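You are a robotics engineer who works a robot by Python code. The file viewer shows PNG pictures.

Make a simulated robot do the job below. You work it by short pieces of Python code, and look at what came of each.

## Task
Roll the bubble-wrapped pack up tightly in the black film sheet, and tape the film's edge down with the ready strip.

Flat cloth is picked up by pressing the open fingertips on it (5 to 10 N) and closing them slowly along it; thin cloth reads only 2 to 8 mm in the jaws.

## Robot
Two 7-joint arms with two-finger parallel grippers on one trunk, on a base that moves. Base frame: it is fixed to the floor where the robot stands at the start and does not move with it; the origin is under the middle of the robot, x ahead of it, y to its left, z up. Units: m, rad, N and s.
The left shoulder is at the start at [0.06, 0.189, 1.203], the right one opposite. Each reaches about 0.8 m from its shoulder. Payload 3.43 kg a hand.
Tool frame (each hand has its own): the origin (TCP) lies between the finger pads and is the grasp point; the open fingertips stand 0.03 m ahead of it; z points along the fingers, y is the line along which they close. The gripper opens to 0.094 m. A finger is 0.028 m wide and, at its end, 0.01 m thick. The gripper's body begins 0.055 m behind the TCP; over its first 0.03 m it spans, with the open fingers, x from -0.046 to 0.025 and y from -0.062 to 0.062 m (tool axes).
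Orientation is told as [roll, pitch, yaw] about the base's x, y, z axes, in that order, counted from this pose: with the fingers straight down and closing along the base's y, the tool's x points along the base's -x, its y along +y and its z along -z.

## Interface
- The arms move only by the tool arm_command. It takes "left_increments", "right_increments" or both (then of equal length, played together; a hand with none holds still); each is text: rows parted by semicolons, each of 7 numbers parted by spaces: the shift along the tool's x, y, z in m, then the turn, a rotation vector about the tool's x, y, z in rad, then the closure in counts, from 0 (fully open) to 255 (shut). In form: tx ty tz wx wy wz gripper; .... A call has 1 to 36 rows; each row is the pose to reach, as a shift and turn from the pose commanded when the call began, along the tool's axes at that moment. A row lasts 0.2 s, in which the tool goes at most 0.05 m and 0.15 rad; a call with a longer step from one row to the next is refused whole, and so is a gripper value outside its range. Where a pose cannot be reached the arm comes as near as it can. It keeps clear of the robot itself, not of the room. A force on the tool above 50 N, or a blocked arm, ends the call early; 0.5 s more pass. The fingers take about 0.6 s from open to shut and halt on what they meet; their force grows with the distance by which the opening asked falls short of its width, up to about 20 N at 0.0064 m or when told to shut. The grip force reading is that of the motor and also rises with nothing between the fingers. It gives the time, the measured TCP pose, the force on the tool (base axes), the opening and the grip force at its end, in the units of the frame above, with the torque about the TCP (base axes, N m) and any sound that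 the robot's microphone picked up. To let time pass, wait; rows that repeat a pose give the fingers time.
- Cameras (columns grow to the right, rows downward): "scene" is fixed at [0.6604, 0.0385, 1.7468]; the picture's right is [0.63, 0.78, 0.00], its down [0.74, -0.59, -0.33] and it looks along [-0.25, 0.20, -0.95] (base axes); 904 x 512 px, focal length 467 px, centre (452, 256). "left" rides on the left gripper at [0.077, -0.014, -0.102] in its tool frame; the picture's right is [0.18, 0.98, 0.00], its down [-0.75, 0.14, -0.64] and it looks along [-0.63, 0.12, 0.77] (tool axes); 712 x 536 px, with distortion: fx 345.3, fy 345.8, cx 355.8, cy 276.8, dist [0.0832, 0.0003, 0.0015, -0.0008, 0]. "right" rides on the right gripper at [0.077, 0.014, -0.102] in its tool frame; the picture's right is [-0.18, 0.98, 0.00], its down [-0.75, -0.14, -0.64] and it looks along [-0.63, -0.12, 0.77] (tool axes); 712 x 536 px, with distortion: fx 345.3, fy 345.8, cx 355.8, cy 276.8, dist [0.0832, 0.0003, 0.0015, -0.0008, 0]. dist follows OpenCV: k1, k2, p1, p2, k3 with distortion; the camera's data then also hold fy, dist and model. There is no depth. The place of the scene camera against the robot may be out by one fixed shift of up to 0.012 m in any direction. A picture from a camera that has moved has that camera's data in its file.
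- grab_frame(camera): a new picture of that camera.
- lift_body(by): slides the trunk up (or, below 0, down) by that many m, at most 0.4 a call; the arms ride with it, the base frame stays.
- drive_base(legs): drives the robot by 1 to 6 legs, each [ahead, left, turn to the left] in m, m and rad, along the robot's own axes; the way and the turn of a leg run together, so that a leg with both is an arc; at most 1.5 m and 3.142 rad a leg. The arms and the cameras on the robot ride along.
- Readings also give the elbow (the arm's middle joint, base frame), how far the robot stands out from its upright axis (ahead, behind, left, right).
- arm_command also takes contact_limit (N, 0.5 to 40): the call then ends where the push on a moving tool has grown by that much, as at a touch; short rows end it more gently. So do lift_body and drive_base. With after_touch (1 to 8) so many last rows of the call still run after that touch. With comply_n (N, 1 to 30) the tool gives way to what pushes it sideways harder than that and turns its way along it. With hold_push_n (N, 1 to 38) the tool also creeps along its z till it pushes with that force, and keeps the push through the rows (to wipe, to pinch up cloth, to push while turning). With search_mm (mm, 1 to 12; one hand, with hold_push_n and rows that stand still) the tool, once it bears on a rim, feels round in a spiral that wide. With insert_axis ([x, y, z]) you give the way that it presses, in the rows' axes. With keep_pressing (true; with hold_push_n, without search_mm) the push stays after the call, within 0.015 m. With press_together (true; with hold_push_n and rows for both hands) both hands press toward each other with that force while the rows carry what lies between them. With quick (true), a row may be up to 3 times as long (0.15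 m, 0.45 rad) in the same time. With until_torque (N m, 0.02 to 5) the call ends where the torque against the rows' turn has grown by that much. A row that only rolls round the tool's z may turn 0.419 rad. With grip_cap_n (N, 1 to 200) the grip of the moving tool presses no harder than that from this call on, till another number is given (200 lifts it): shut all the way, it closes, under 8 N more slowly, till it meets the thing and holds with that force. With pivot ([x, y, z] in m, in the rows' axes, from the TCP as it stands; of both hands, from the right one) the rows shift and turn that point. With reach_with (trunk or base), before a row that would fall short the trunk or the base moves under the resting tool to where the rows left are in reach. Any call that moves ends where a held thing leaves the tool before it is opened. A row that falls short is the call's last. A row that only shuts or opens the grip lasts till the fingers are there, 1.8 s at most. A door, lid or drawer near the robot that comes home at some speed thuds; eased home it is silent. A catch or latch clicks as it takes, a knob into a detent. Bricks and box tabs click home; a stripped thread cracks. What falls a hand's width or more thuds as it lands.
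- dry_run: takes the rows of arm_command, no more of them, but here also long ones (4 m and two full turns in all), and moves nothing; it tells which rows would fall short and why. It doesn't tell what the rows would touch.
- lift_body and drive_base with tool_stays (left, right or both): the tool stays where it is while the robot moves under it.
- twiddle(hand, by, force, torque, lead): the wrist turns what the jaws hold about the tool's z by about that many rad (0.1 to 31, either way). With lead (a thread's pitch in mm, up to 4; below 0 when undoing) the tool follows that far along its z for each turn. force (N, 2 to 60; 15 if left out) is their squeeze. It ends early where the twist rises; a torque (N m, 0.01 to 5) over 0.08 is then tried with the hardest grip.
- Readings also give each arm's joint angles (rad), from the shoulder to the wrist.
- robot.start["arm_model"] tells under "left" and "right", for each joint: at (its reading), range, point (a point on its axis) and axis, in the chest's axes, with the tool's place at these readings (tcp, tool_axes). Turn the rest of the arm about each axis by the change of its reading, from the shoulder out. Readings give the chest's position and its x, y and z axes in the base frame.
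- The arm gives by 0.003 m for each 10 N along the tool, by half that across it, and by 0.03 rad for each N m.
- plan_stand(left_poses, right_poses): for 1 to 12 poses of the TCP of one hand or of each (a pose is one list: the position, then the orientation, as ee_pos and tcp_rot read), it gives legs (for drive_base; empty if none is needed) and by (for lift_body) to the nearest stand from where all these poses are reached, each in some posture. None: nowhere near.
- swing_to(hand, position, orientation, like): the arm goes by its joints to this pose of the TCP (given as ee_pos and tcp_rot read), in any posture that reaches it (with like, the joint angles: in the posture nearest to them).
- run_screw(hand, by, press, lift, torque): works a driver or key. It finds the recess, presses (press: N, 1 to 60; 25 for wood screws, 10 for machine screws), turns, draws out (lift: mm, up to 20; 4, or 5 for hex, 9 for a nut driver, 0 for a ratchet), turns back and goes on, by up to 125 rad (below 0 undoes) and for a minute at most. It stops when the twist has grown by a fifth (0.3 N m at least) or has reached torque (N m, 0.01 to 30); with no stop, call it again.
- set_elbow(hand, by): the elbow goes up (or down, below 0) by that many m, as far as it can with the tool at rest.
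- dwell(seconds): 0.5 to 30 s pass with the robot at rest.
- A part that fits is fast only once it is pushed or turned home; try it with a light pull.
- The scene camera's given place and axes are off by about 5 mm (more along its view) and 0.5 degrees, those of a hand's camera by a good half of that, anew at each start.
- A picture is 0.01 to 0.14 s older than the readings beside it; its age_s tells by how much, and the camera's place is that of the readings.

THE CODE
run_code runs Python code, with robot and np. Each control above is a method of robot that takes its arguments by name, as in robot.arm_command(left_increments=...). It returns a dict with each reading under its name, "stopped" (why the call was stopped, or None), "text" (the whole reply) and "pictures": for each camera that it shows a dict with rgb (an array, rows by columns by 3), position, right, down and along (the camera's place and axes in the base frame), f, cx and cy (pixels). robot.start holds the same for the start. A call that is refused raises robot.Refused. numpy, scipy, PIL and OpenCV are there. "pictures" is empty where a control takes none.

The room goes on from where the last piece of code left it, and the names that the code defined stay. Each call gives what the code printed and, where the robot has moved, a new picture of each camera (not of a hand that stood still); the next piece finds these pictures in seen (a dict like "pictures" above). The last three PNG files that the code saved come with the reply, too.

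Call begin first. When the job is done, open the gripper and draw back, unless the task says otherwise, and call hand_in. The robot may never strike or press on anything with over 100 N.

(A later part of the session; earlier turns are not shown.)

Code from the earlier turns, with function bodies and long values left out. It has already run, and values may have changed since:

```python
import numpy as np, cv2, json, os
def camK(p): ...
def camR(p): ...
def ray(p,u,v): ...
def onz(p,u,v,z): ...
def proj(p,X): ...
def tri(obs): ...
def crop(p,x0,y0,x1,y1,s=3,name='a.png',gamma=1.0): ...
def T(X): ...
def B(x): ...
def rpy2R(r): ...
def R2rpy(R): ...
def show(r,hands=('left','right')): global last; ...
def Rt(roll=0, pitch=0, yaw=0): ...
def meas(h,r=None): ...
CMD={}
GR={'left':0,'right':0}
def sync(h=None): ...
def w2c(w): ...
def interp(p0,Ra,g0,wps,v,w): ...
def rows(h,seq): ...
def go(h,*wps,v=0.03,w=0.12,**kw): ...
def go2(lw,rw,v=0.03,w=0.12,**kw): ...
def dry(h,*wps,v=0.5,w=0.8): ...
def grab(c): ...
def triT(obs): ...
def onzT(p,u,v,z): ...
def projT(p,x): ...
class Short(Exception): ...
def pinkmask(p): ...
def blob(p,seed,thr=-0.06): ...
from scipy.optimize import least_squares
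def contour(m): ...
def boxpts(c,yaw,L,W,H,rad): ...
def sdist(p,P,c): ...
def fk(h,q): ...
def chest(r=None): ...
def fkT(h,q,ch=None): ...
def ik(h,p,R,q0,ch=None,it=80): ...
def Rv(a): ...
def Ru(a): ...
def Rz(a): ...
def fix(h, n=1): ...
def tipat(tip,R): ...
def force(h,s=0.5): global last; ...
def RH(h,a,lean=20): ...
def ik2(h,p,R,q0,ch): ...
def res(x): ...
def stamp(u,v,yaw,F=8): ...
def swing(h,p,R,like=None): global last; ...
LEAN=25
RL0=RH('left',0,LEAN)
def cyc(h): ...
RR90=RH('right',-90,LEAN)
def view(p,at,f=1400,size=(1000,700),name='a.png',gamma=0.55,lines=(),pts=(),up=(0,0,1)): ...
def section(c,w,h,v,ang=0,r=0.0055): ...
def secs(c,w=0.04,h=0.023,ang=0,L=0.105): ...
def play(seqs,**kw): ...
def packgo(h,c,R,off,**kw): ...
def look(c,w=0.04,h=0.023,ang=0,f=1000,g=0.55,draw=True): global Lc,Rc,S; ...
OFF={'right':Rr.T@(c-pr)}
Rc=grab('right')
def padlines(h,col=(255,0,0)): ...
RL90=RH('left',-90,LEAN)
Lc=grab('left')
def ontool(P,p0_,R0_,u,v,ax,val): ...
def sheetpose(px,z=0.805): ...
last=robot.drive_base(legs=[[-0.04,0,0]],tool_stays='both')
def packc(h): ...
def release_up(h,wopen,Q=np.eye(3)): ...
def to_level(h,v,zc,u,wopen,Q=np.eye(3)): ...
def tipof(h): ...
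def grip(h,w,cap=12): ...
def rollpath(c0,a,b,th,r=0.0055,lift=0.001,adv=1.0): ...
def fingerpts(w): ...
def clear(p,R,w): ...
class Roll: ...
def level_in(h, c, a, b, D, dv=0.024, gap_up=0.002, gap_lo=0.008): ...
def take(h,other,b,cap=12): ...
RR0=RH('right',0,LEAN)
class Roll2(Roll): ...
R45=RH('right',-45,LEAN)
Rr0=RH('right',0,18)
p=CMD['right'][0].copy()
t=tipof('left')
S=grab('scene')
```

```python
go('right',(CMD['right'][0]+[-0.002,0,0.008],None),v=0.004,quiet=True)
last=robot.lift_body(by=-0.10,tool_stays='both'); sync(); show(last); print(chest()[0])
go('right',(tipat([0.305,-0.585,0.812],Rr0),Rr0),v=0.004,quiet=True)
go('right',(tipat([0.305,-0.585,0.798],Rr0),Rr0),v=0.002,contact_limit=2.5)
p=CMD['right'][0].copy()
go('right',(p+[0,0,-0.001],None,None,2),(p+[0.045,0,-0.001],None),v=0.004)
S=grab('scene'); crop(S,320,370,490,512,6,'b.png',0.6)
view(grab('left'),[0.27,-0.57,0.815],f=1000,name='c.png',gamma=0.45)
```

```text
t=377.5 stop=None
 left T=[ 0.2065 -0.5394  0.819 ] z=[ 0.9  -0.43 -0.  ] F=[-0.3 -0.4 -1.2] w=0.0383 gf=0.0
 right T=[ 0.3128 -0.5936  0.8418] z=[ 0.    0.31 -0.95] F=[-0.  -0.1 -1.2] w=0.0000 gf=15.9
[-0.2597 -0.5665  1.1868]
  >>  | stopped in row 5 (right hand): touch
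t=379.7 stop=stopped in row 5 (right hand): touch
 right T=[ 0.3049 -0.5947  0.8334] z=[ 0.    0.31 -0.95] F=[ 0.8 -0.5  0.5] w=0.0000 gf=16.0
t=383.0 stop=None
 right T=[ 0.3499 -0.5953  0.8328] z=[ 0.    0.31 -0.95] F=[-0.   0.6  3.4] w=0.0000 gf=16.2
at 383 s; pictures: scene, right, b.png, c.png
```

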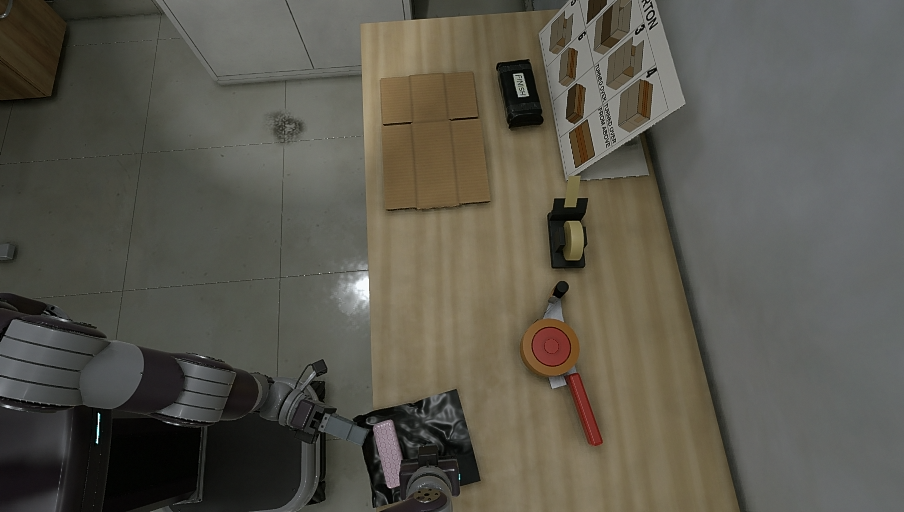

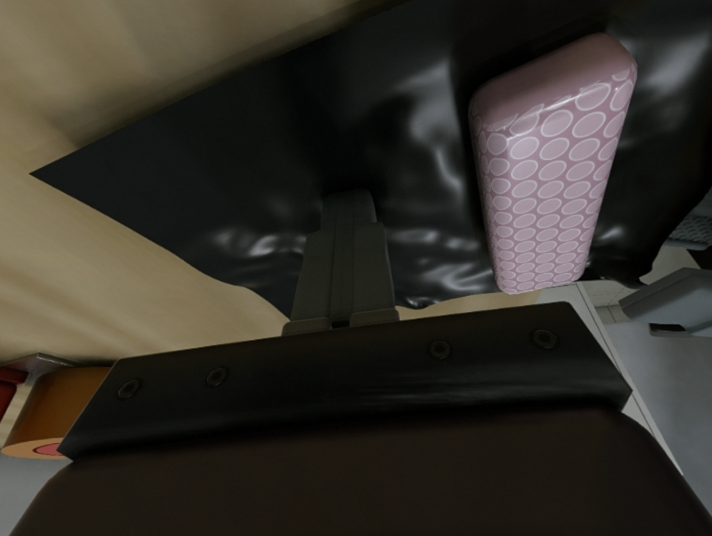

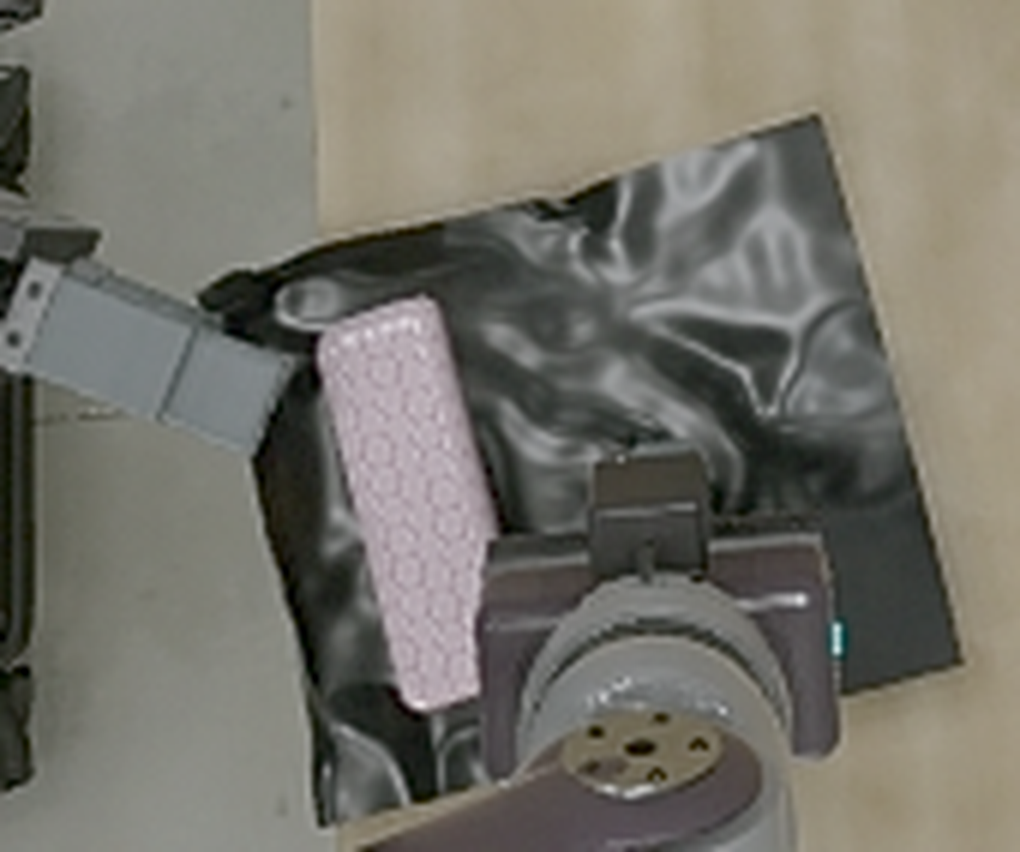

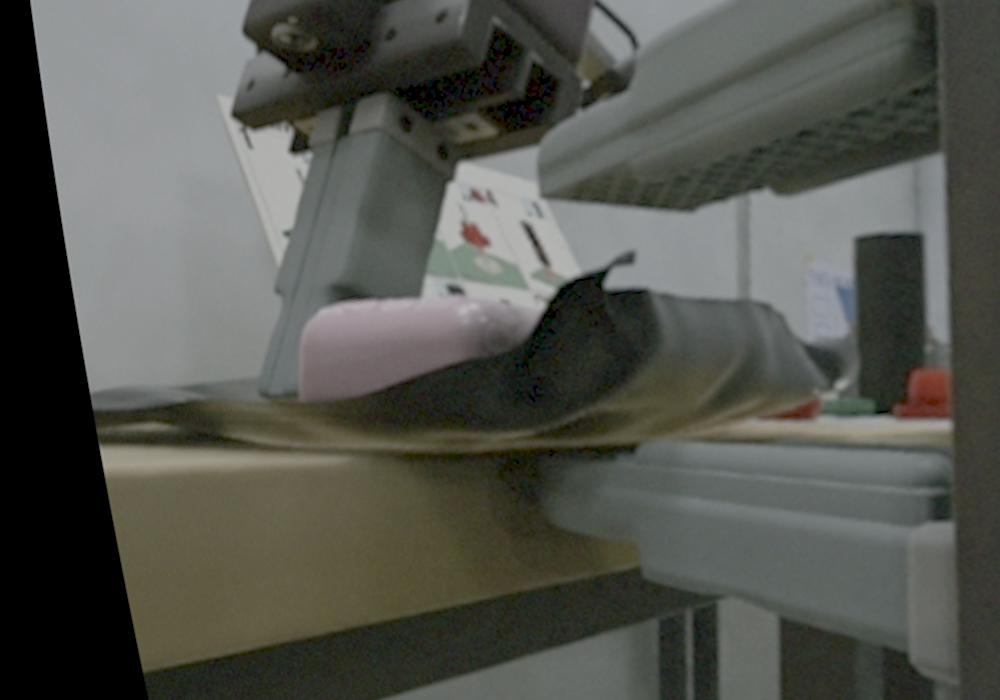

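```python
go('right',(CMD['right'][0]+[0,0,0.035],None),v=0.01,quiet=True)
go('right',(tipat([0.27,-0.68,0.87],RR0),RR0,0),v=0.02,quiet=True)
R45=RH('left',-45,LEAN)
go('left',(tipat([0.19,-0.52,0.82],RL90),RL90),(tipat([0.20,-0.48,0.88],R45),R45,0),(tipat([0.24,-0.47,0.87],RL0),RL0),v=0.02,w=0.1,quiet=True)
va,vb=look(np.array([0.255,-0.576,0.815]),draw=False,g=0.42,f=1300)
```

```text
at 390 s; pictures: scene, right, left, a.png, b.png, c.png
```

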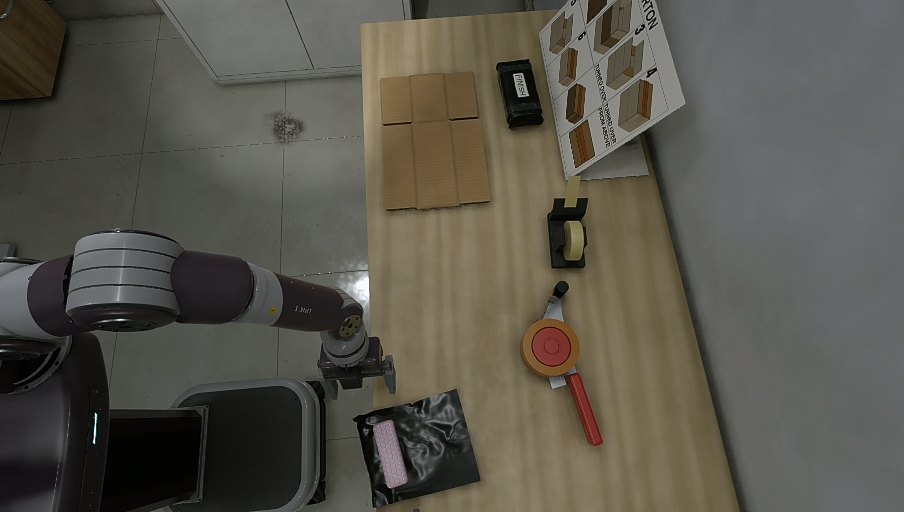

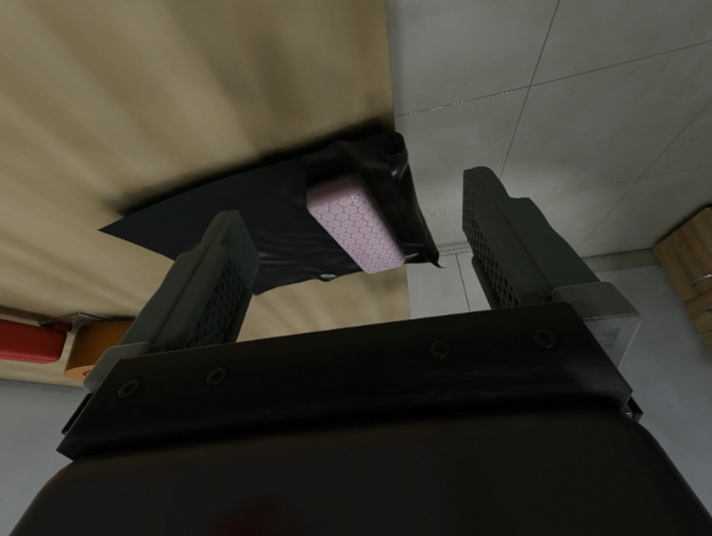

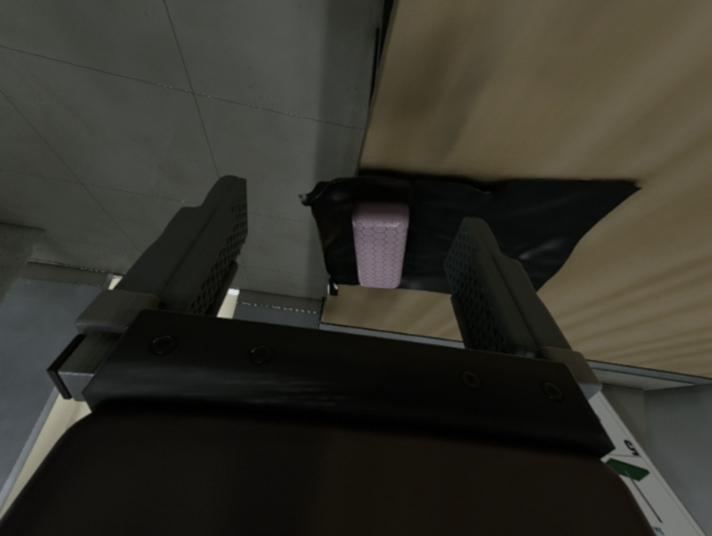

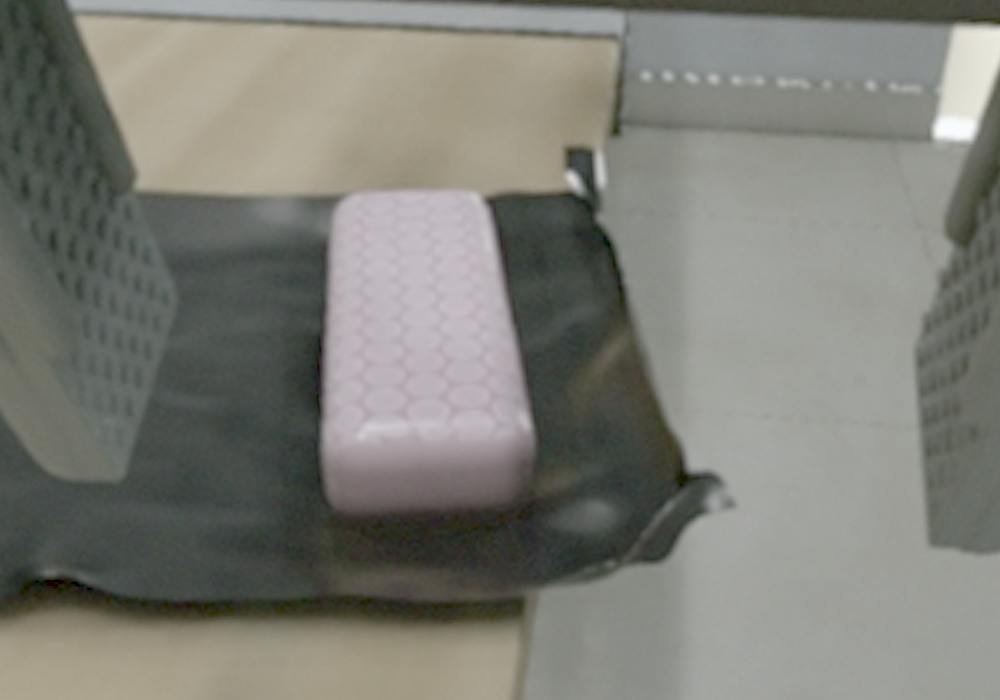

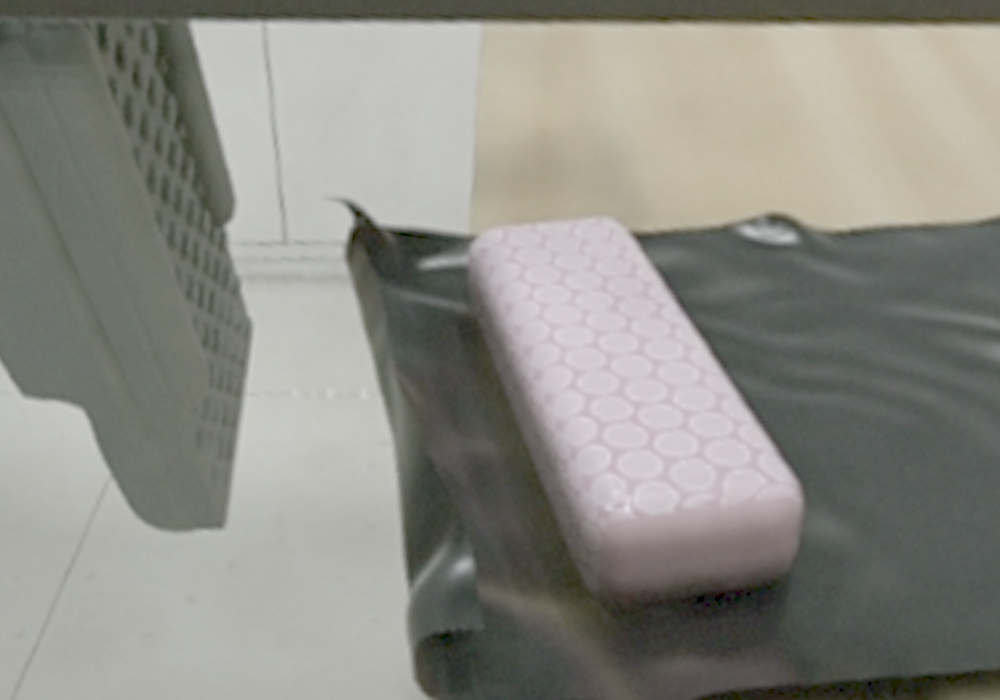

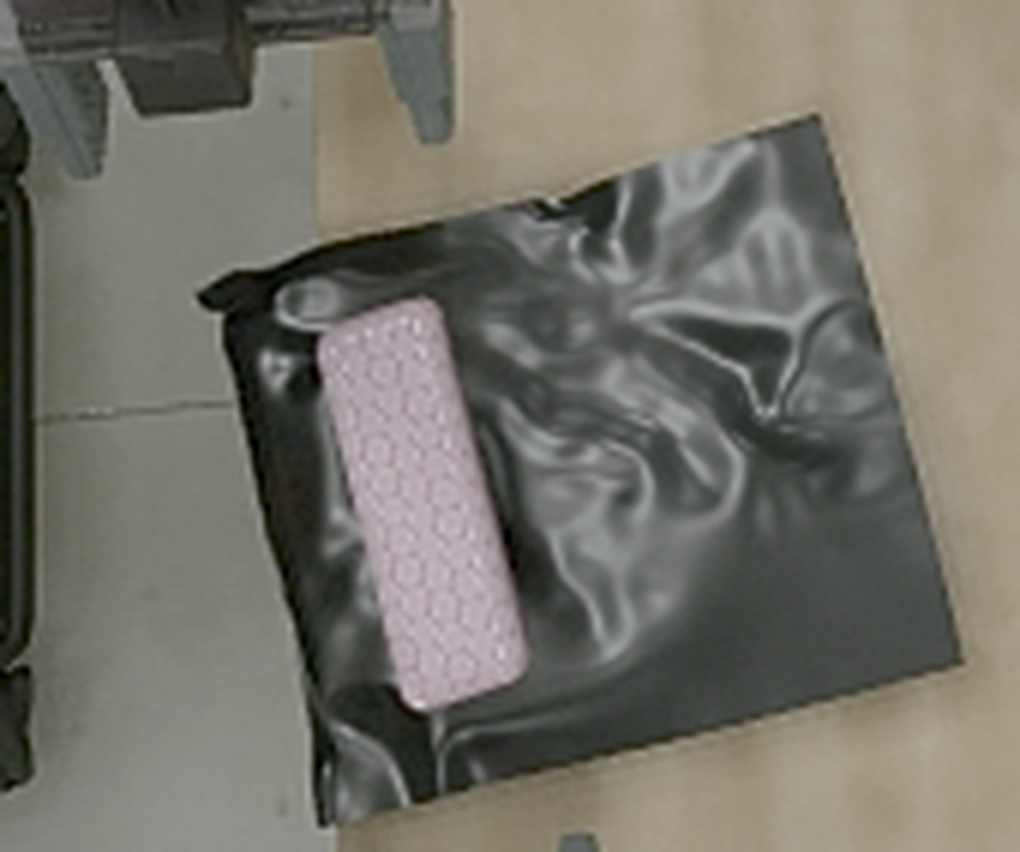

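```python
def fitpack(obs,x0):
    def res(x):
        P=boxpts(np.array([x[0],x[1],0.8122]),x[2],0.110,0.039,0.023,0.006); return np.concatenate([sdist(p,P,c)/np.sqrt(len(c))*10 for p,c in obs])
    s=least_squares(res,x0,loss='soft_l1',x_scale=[1,1,20]); return s.x
o1=(Lc,contour(blob(Lc,(380,250),-0.03))); o2=(Rc,contour(blob(Rc,(355,230),-0.03)))
m=(S['rgb'][...,0].astype(int)-S['rgb'][...,1]>8)&(S['rgb'][...,2].astype(int)>S['rgb'][...,1]); n,lab=cv2.connectedComponents(m.astype(np.uint8)); o3=(S,contour(lab==lab[452,390]))
print([len(o[1]) for o in (o1,o2,o3)])
for ob in ([o1],[o2],[o3],[o1,o2]):
    x=fitpack(ob,[0.275,-0.575,1.78]); print(x[:2],np.degrees(x[2])-90)
cs=sheetpose([(357,421),(456.5,389),(480.5,480.5),(373.5,507.7)],0.808)
```

```text
[250, 278, 158]
[ 0.2754 -0.5892] 12.795618462804839
[ 0.2782 -0.5777] 13.16490823714065
[ 0.2824 -0.5787] 12.934558118799515
[ 0.2763 -0.5824] 14.786300000333142
[[ 0.2179 -0.5209  0.808 ]
 [ 0.411  -0.4785  0.808 ]
 [ 0.4407 -0.6424  0.808 ]
 [ 0.2448 -0.6704  0.808 ]] 
 yaw sides 10.3 near 10.2 far 10.3
at 390 s; pictures: none, as the robot has not moved
```

```python
Q=Rz(13); c=np.array([0.277,-0.582,0.8122]); Rq=Q@RL0
tip=c+Q@np.array([0,0.022,-0.0022])
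go('left',(tipat(tip+[0,0.012,0.035],Rq),Rq,w2c(0.052)),v=0.02,w=0.08,quiet=True); fix('left')
go('left',(tipat(tip,Rq),Rq),v=0.005,contact_limit=4,quiet=True)
grip('left',0.040,cap=14)
p_,R_=meas('left'); OFF['left']=R_.T@(c-p_); OFF['left'][1]=0; print(OFF['left'])
packgo('left',c+[0,0,0.045],Rq,OFF['left'],v=0.008,quiet=True)
packgo('left',[0.29,-0.50,0.87],RL0,OFF['left'],v=0.015,w=0.05,quiet=True)
Q=Rz(10.3); Rq=Q@Rr0
pin=np.array([0.375,-0.575,0])
go('right',(tipat([0.33,-0.64,0.87],Rq),Rq,w2c(0.05)),(tipat(pin+[0,0,0.825],Rq),Rq),v=0.02,w=0.08,quiet=True); fix('right')
go('right',(tipat(pin+[0,0,0.798],Rq),Rq),v=0.002,contact_limit=2.5)
t=tipof('right')
va,vb=look(np.array([0.28,-0.576,0.815]),draw=False,g=0.42,f=900)
```

```text
!! left off by 0.0042
t=397.7 stop=None
 left T=[ 0.2673 -0.5459  0.835 ] z=[ 0.09 -0.41 -0.91] F=[-0.4  1.4  0. ] w=0.0402 gf=12.2
[-0.0243  0.      0.0364]
  !! left off by 0.0063
DRY: right hand would fall short: row 8, 9 (row 8: the arm is stretched; short by 0.017 m and 0.0 rad; no clear posture reaches the last pose from here; it does with the base 0.1 m ahead and 0.0 to the left; it does with the tool turned by [0.454, -0.192, -0.157] rad about the base axes; with reach_with the robot looks for a place from which the rows are in reach)
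Traceback (most recent call last):
  File "code63", line 12, in <module>
    go('right',(tipat([0.33,-0.64,0.87],Rq),Rq,w2c(0.05)),(tipat(pin+[0,0,0.825],Rq),Rq),v=0.02,w=0.08,quiet=True); fix('right')
    ~~^^^^^^^^^^^^^^^^^^^^^^^^^^^^^^^^^^^^^^^^^^^^^^^^^^^^^^^^^^^^^^^^^^^^^^^^^^^^^^^^^^^^^^^^^^^^^^^^^^^^^^^^^^^^
  File "code5", line 47, in go
    return play({h:interp(*CMD[h],GR[h],wps,v,w)},**kw)
  File "code35", line 27, in play
    with contextlib.redirect_stdout(buf): return _p2(seqs,**kw)
                                                 ~~~^^^^^^^^^^^
  File "code30", line 7, in play
    if 'fall short' in r['text']: print('DRY:',r['text']); raise Short('dry')
                                                           ^^^^^^^^^^^^^^^^^^
Short: dry
at 401 s; pictures: scene, left
```

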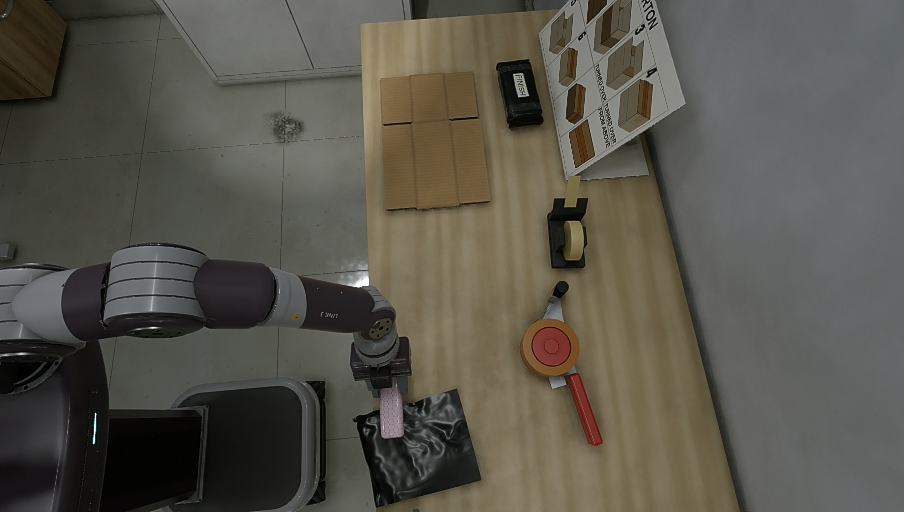

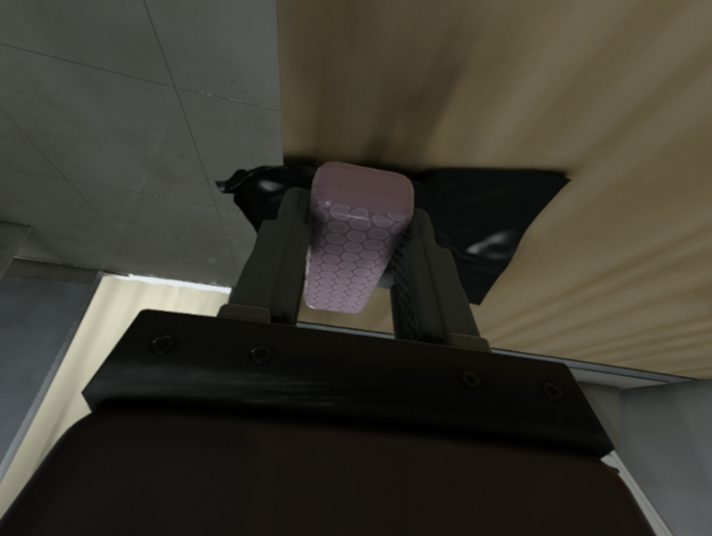

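```python
print(last['left_joint angles'],last['right_joint angles'])
last=robot.drive_base(legs=[[0.10,0,0]],tool_stays='both'); sync(); show(last); print(chest()[0])
go('right',(tipat([0.33,-0.64,0.87],Rq),Rq,w2c(0.05)),(tipat(pin+[0,0,0.825],Rq),Rq),v=0.02,w=0.08,quiet=True); fix('right')
go('right',(tipat(pin+[0,0,0.798],Rq),Rq),v=0.002,contact_limit=2.5)
t=tipof('right')
go('right',(tipat(t+[0,0,-0.0012],Rq),Rq,None,2),(tipat(t+[0.045,-0.006,-0.0012],Rr0),Rr0),v=0.004,w=0.02)
S=grab('scene'); crop(S,330,370,520,512,5,'a.png',0.6)
```

```text
[0.014, 1.23, -0.101, 1.422, -2.443, -0.723, 1.002] [0.052, 1.206, -0.14, 1.539, -2.417, -0.7, 0.918]
t=403.9 stop=None
 left T=[ 0.2881 -0.4578  0.8923] z=[ 0.   -0.43 -0.91] F=[-0.3 -0.3 -0.7] w=0.0402 gf=12.0
 right T=[ 0.2702 -0.6918  0.8976] z=[-0.    0.43 -0.9 ] F=[ 0.2 -0.2 -0.4] w=0.0938 gf=0.1
[-0.1606 -0.5669  1.1941]
  >>  | stopped in row 13 (right hand): touch
t=410.2 stop=stopped in row 13 (right hand): touch
 right T=[ 0.3771 -0.5835  0.8336] z=[-0.06  0.31 -0.95] F=[-0.3  0.1  0.4] w=0.0496 gf=0.0
t=413.3 stop=None
 right T=[ 0.4206 -0.5908  0.8332] z=[-0.    0.31 -0.95] F=[-1.5  0.4  3. ] w=0.0496 gf=0.6
at 413 s; pictures: scene, right, a.png
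```

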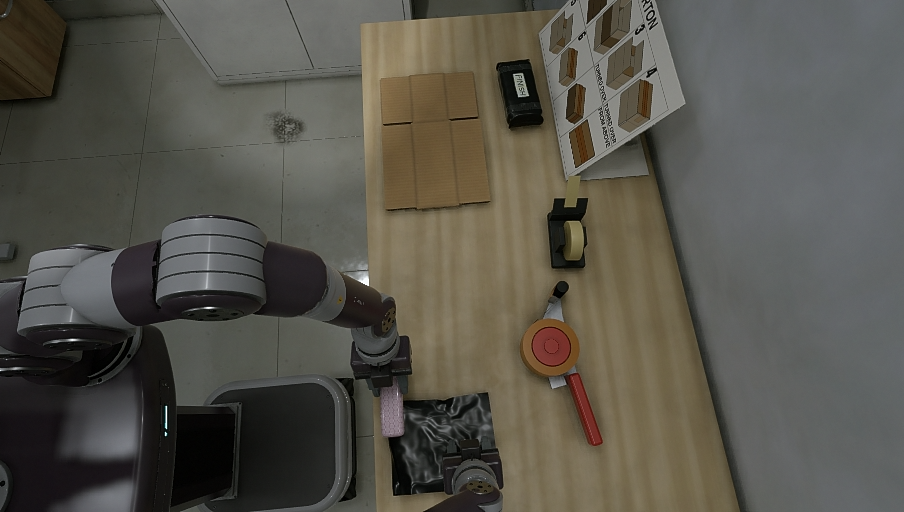

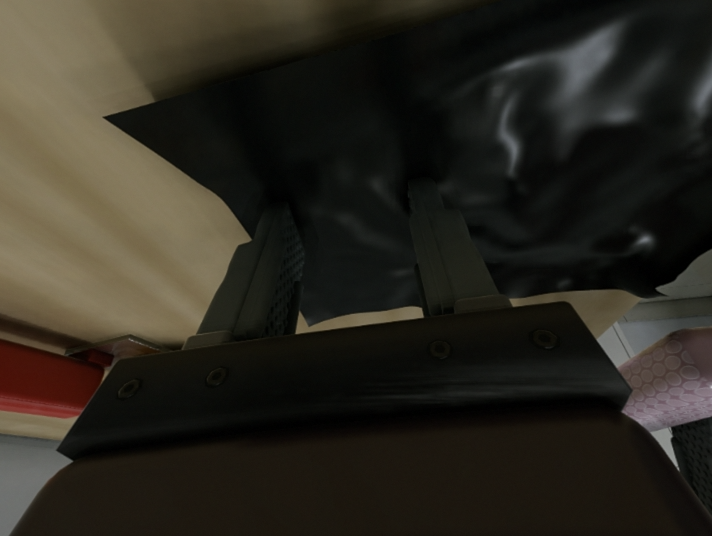

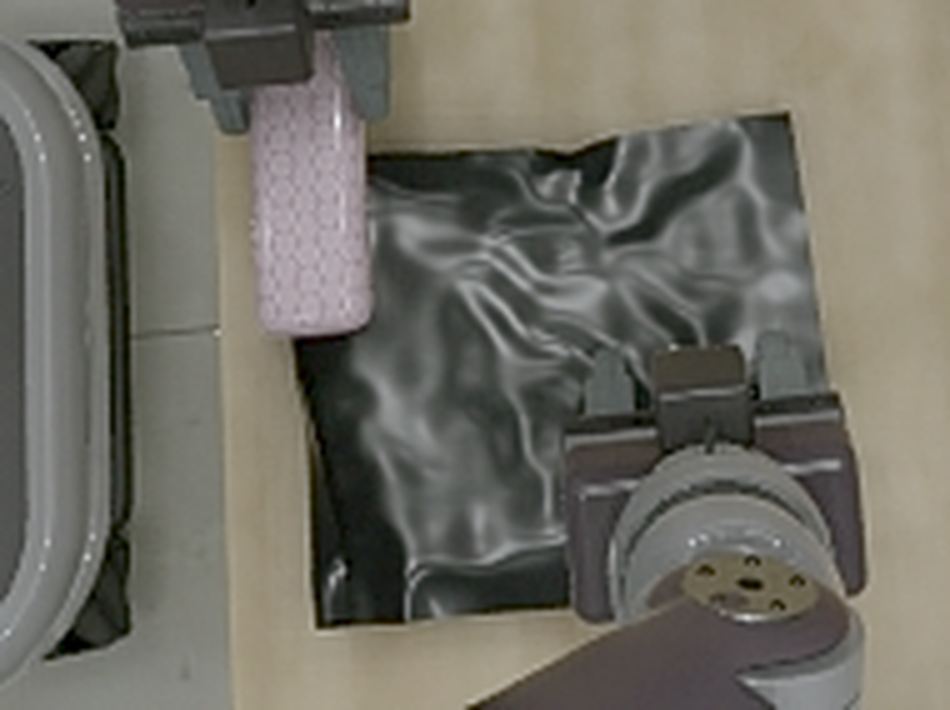

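```python
p=CMD['right'][0].copy(); go('right',(p+[0,0,-0.0012],None,None,2))
packgo('left',[0.335,-0.574,0.86],RL0,OFF['left'],v=0.015,quiet=True)
packgo('left',[0.335,-0.574,0.825],RL0,OFF['left'],v=0.008,quiet=True); fix('left')
packgo('left',[0.335,-0.574,0.805],RL0,OFF['left'],v=0.002,contact_limit=2.0)
c=packc('left'); print(c)
packgo('left',[0.305,-0.574,c[2]+0.0003],RL0,OFF['left'],v=0.003)
print(packc('left')); show(last,['right'])
va,vb=look(packc('left'),draw=False,g=0.42,f=800)
```

```text
t=414.1 stop=None
 right T=[ 0.4211 -0.5907  0.8332] z=[-0.    0.31 -0.95] F=[-0.9 -0.8  5.8] w=0.0497 gf=0.4
  >>  | stopped in row 8 (left hand): touch
t=420.9 stop=stopped in row 8 (left hand): touch
 left T=[ 0.3344 -0.5366  0.8356] z=[ 0.   -0.42 -0.91] F=[-0.4 -0.1 -0.4] w=0.0402 gf=11.9
[ 0.3345 -0.574   0.813 ]
t=423.2 stop=None
 left T=[ 0.3057 -0.5369  0.837 ] z=[-0.   -0.42 -0.91] F=[ 0.6 -0.2  0. ] w=0.0402 gf=12.4
[ 0.3057 -0.5743  0.8142]
t=423.2 stop=None
 right T=[ 0.4217 -0.5906  0.8347] z=[ 0.    0.31 -0.95] F=[-0.4 -0.   1.3] w=0.0497 gf=0.0
at 423 s; pictures: scene, left, a.png, b.png, c.png
```

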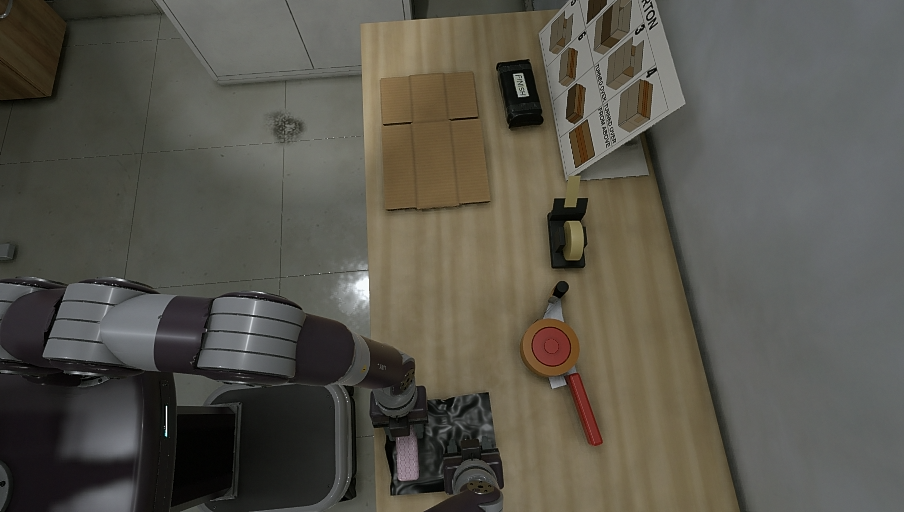

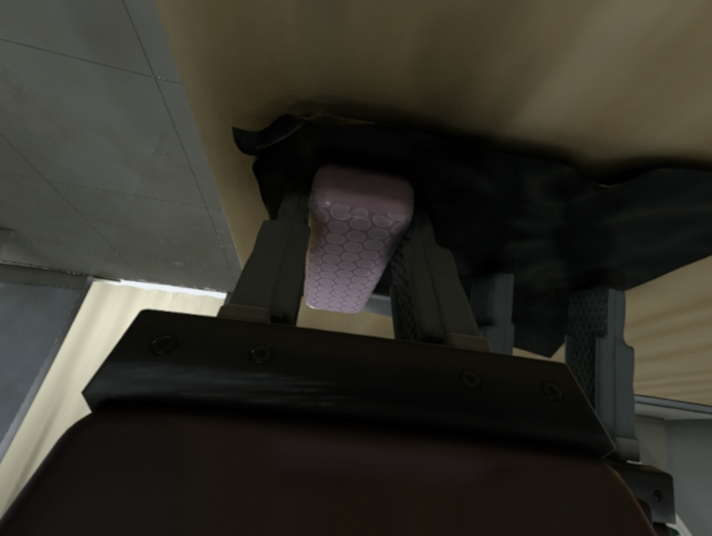

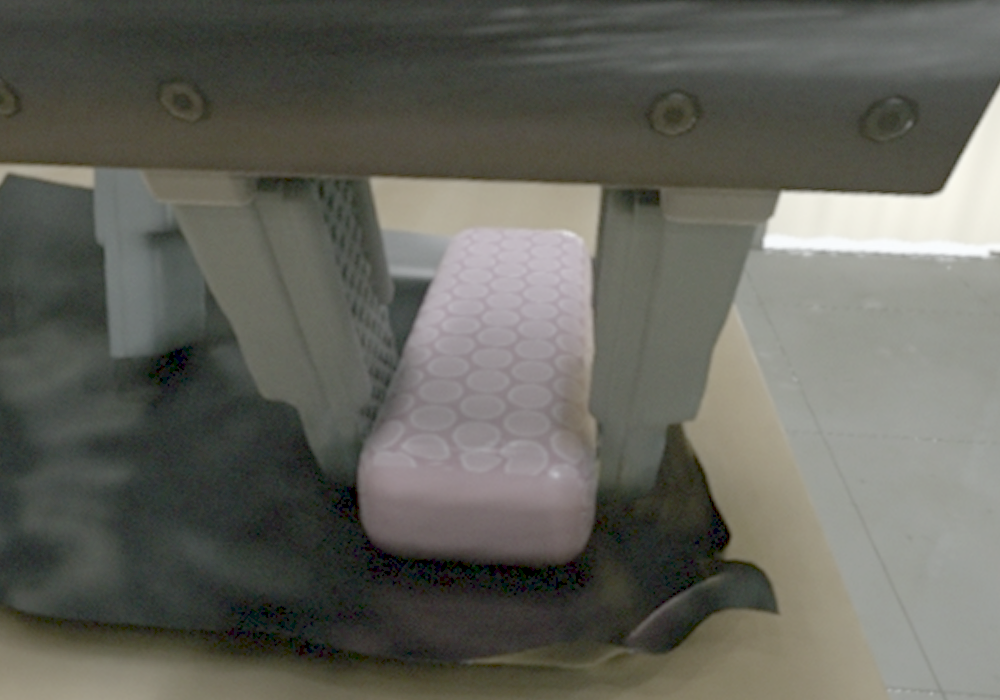

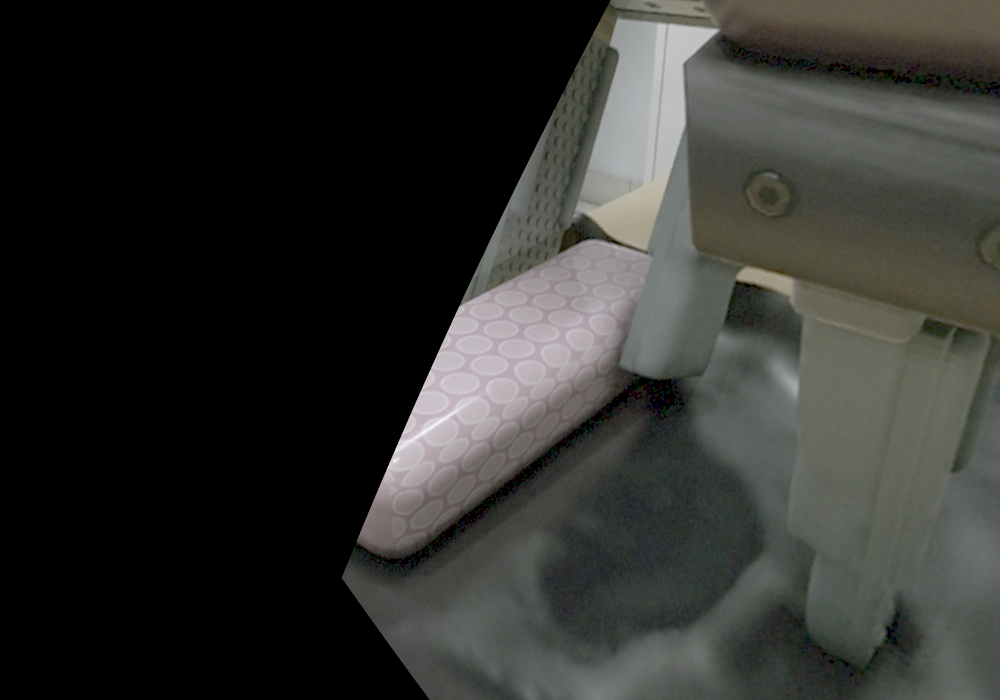

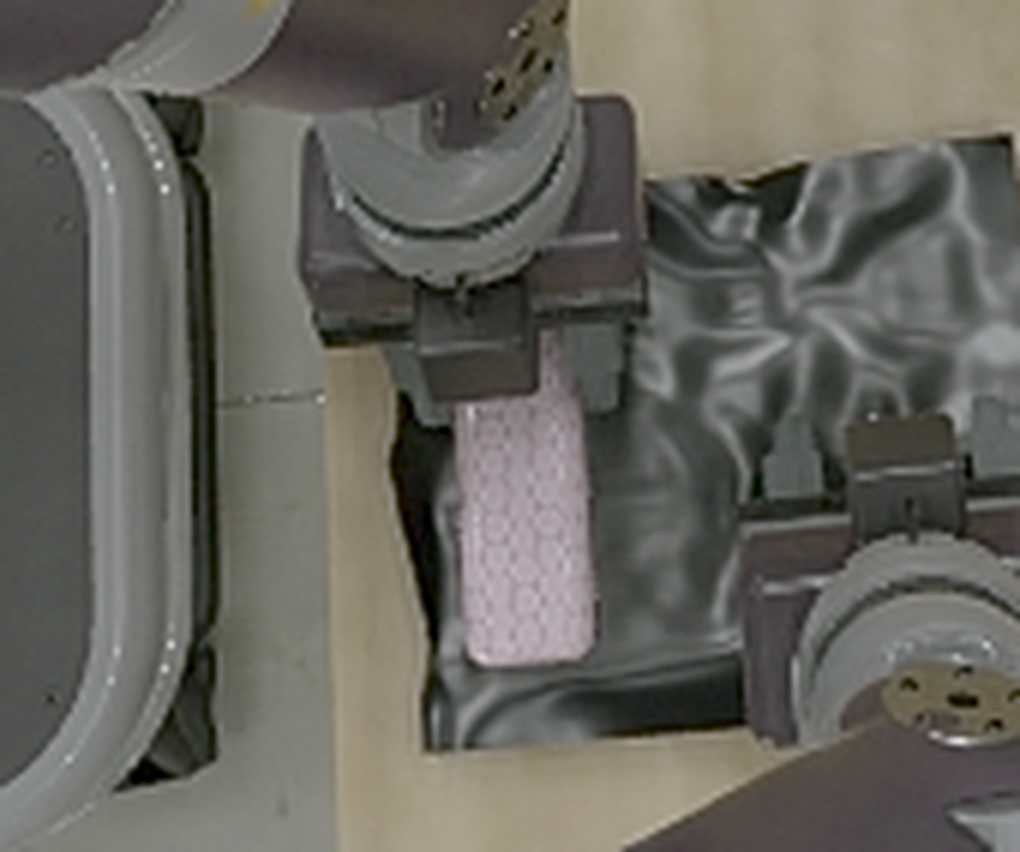

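```python
sync('right'); go('right',(None,None,None,6),hold_push_n=6,keep_pressing=True)
sync('left')
packgo('left',[0.283,-0.574,0.8126],RL0,OFF['left'],v=0.002)
print(packc('left')); show(last,['right'])
va,vb=look(packc('left'),draw=False,g=0.42,f=900)
```

```text
t=424.9 stop=None
 right T=[ 0.4223 -0.5905  0.8346] z=[-0.    0.31 -0.95] F=[-2.  -0.6  5.3] w=0.0497 gf=0.1
t=427.6 stop=None
 left T=[ 0.2822 -0.5354  0.8359] z=[-0.   -0.42 -0.91] F=[ 0.8 -0.3  2.6] w=0.0402 gf=12.3
[ 0.2821 -0.5727  0.8131]
t=427.6 stop=None
 right T=[ 0.4221 -0.5905  0.8345] z=[ 0.    0.31 -0.95] F=[-0.4 -0.4  6.9] w=0.0497 gf=0.5
at 428 s; pictures: scene, left, a.png, b.png, c.png
```

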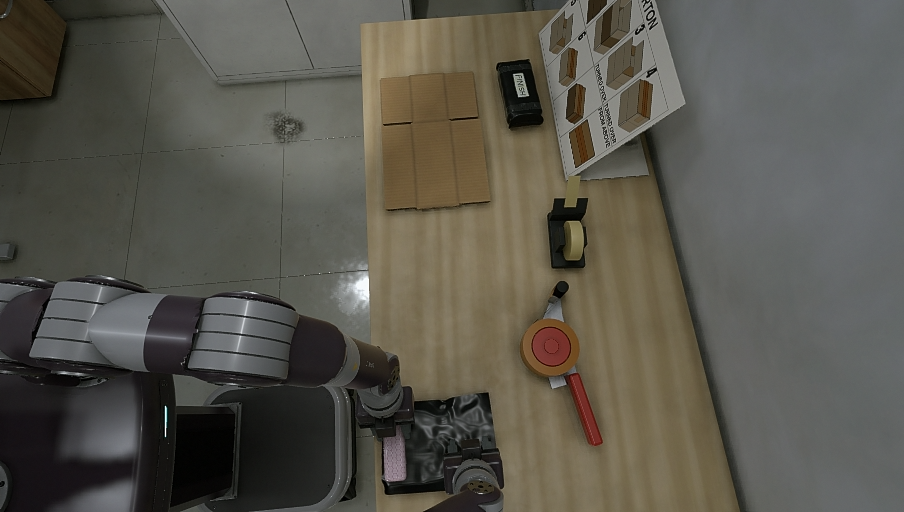

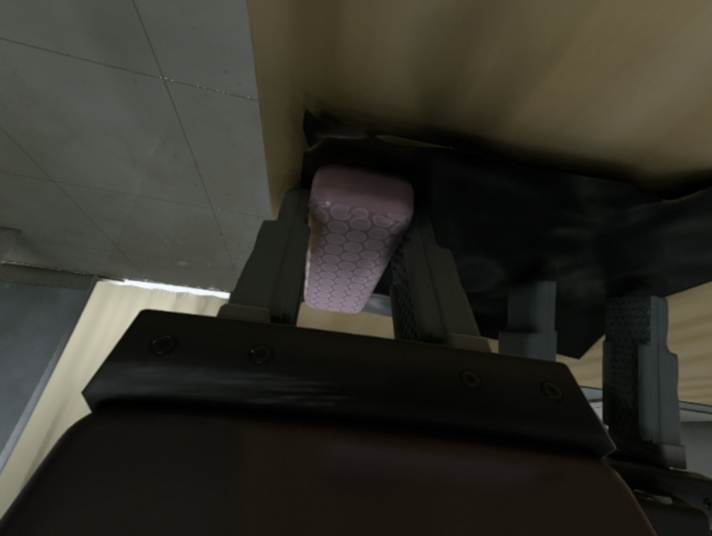

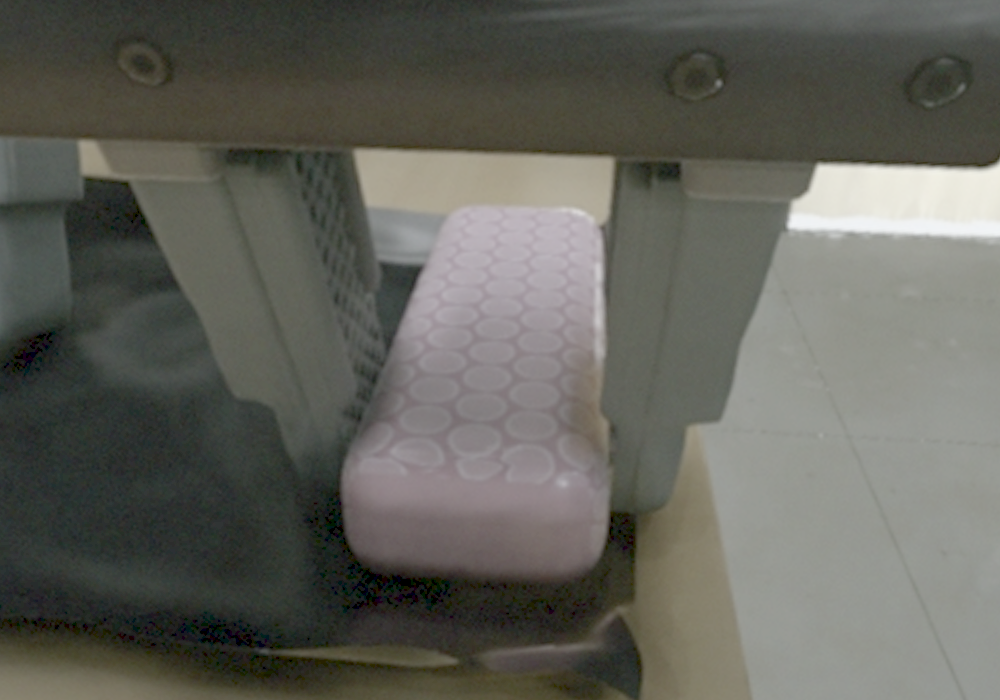

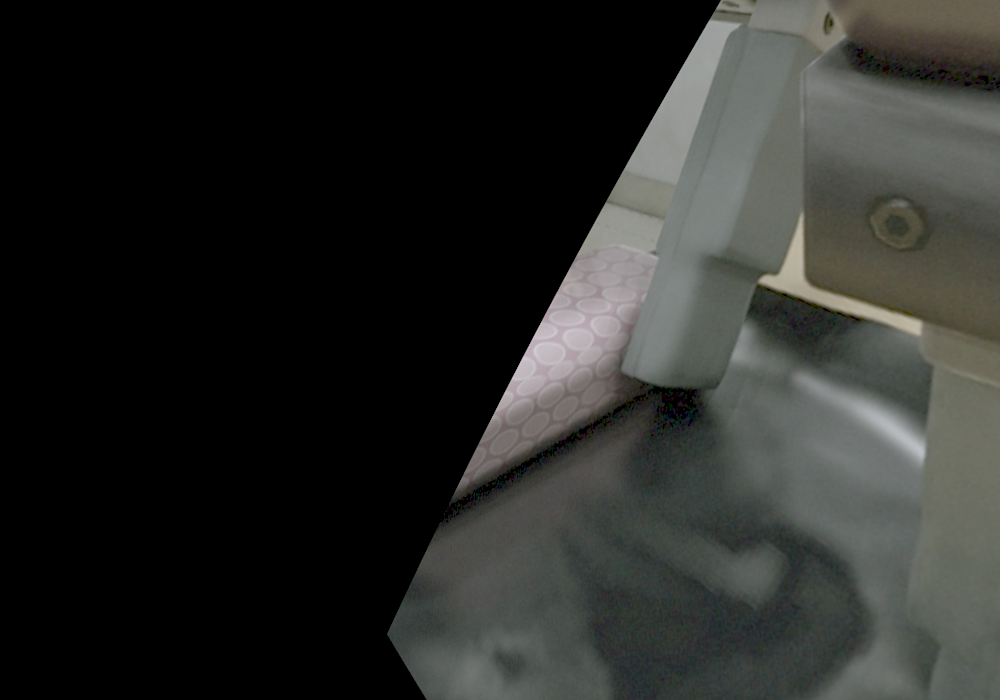

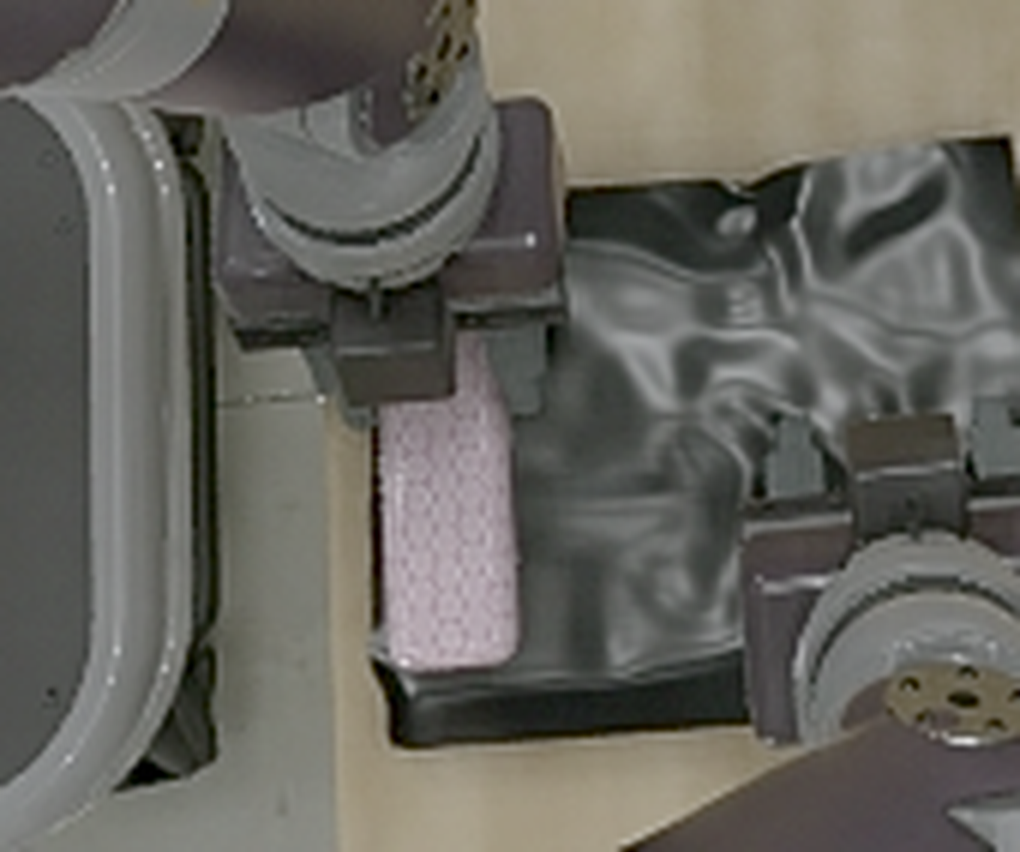

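```python
sync(); pl=CMD['left'][0].copy(); pr=CMD['right'][0].copy(); du=0.2415-packc('left')[0]
go2([(pl+[0,0,-0.0003],None,None,1),(pl+[du,0,-0.0003],None)],[(pr+[0,0,-0.0006],None,None,1),(pr+[du,0,-0.0006],None)],v=0.004)
go('right',(CMD['right'][0]+[0,0,0.03],None),v=0.008,quiet=True)
go('right',(tipat([0.30,-0.69,0.90],RR0),RR0,w2c(0.05)),v=0.02,quiet=True)
S=grab('scene'); crop(S,320,370,490,512,6,'a.png',0.6); print(packc('left'))
last=robot.drive_base(legs=[[-0.10,0,0]],tool_stays='both'); sync(); show(last); print(chest()[0],packc('left'))
S=grab('scene'); crop(S,320,370,490,512,6,'b.png',0.6)
```

```text
t=434.2 stop=None
 left T=[ 0.2424 -0.5366  0.8366] z=[ 0.   -0.42 -0.91] F=[1.1 0.6 5.5] w=0.0402 gf=12.1
 right T=[ 0.3833 -0.5903  0.8341] z=[ 0.    0.31 -0.95] F=[ 1.4 -0.5  7.8] w=0.0493 gf=0.1
  !! right off by 0.0045
[ 0.2442 -0.575   0.8145]
t=441.6 stop=None
 left T=[ 0.2412 -0.5381  0.8356] z=[-0.   -0.42 -0.91] F=[-2.3 -0.8  5.4] w=0.0402 gf=12.0
 right T=[ 0.2984 -0.702   0.9213] z=[ 0.    0.42 -0.91] F=[ 0.5 -0.2  0.4] w=0.0500 gf=0.1
[-0.2622 -0.5676  1.1936] [ 0.2409 -0.5756  0.813 ]
at 442 s; pictures: scene, right, left, a.png, b.png
```

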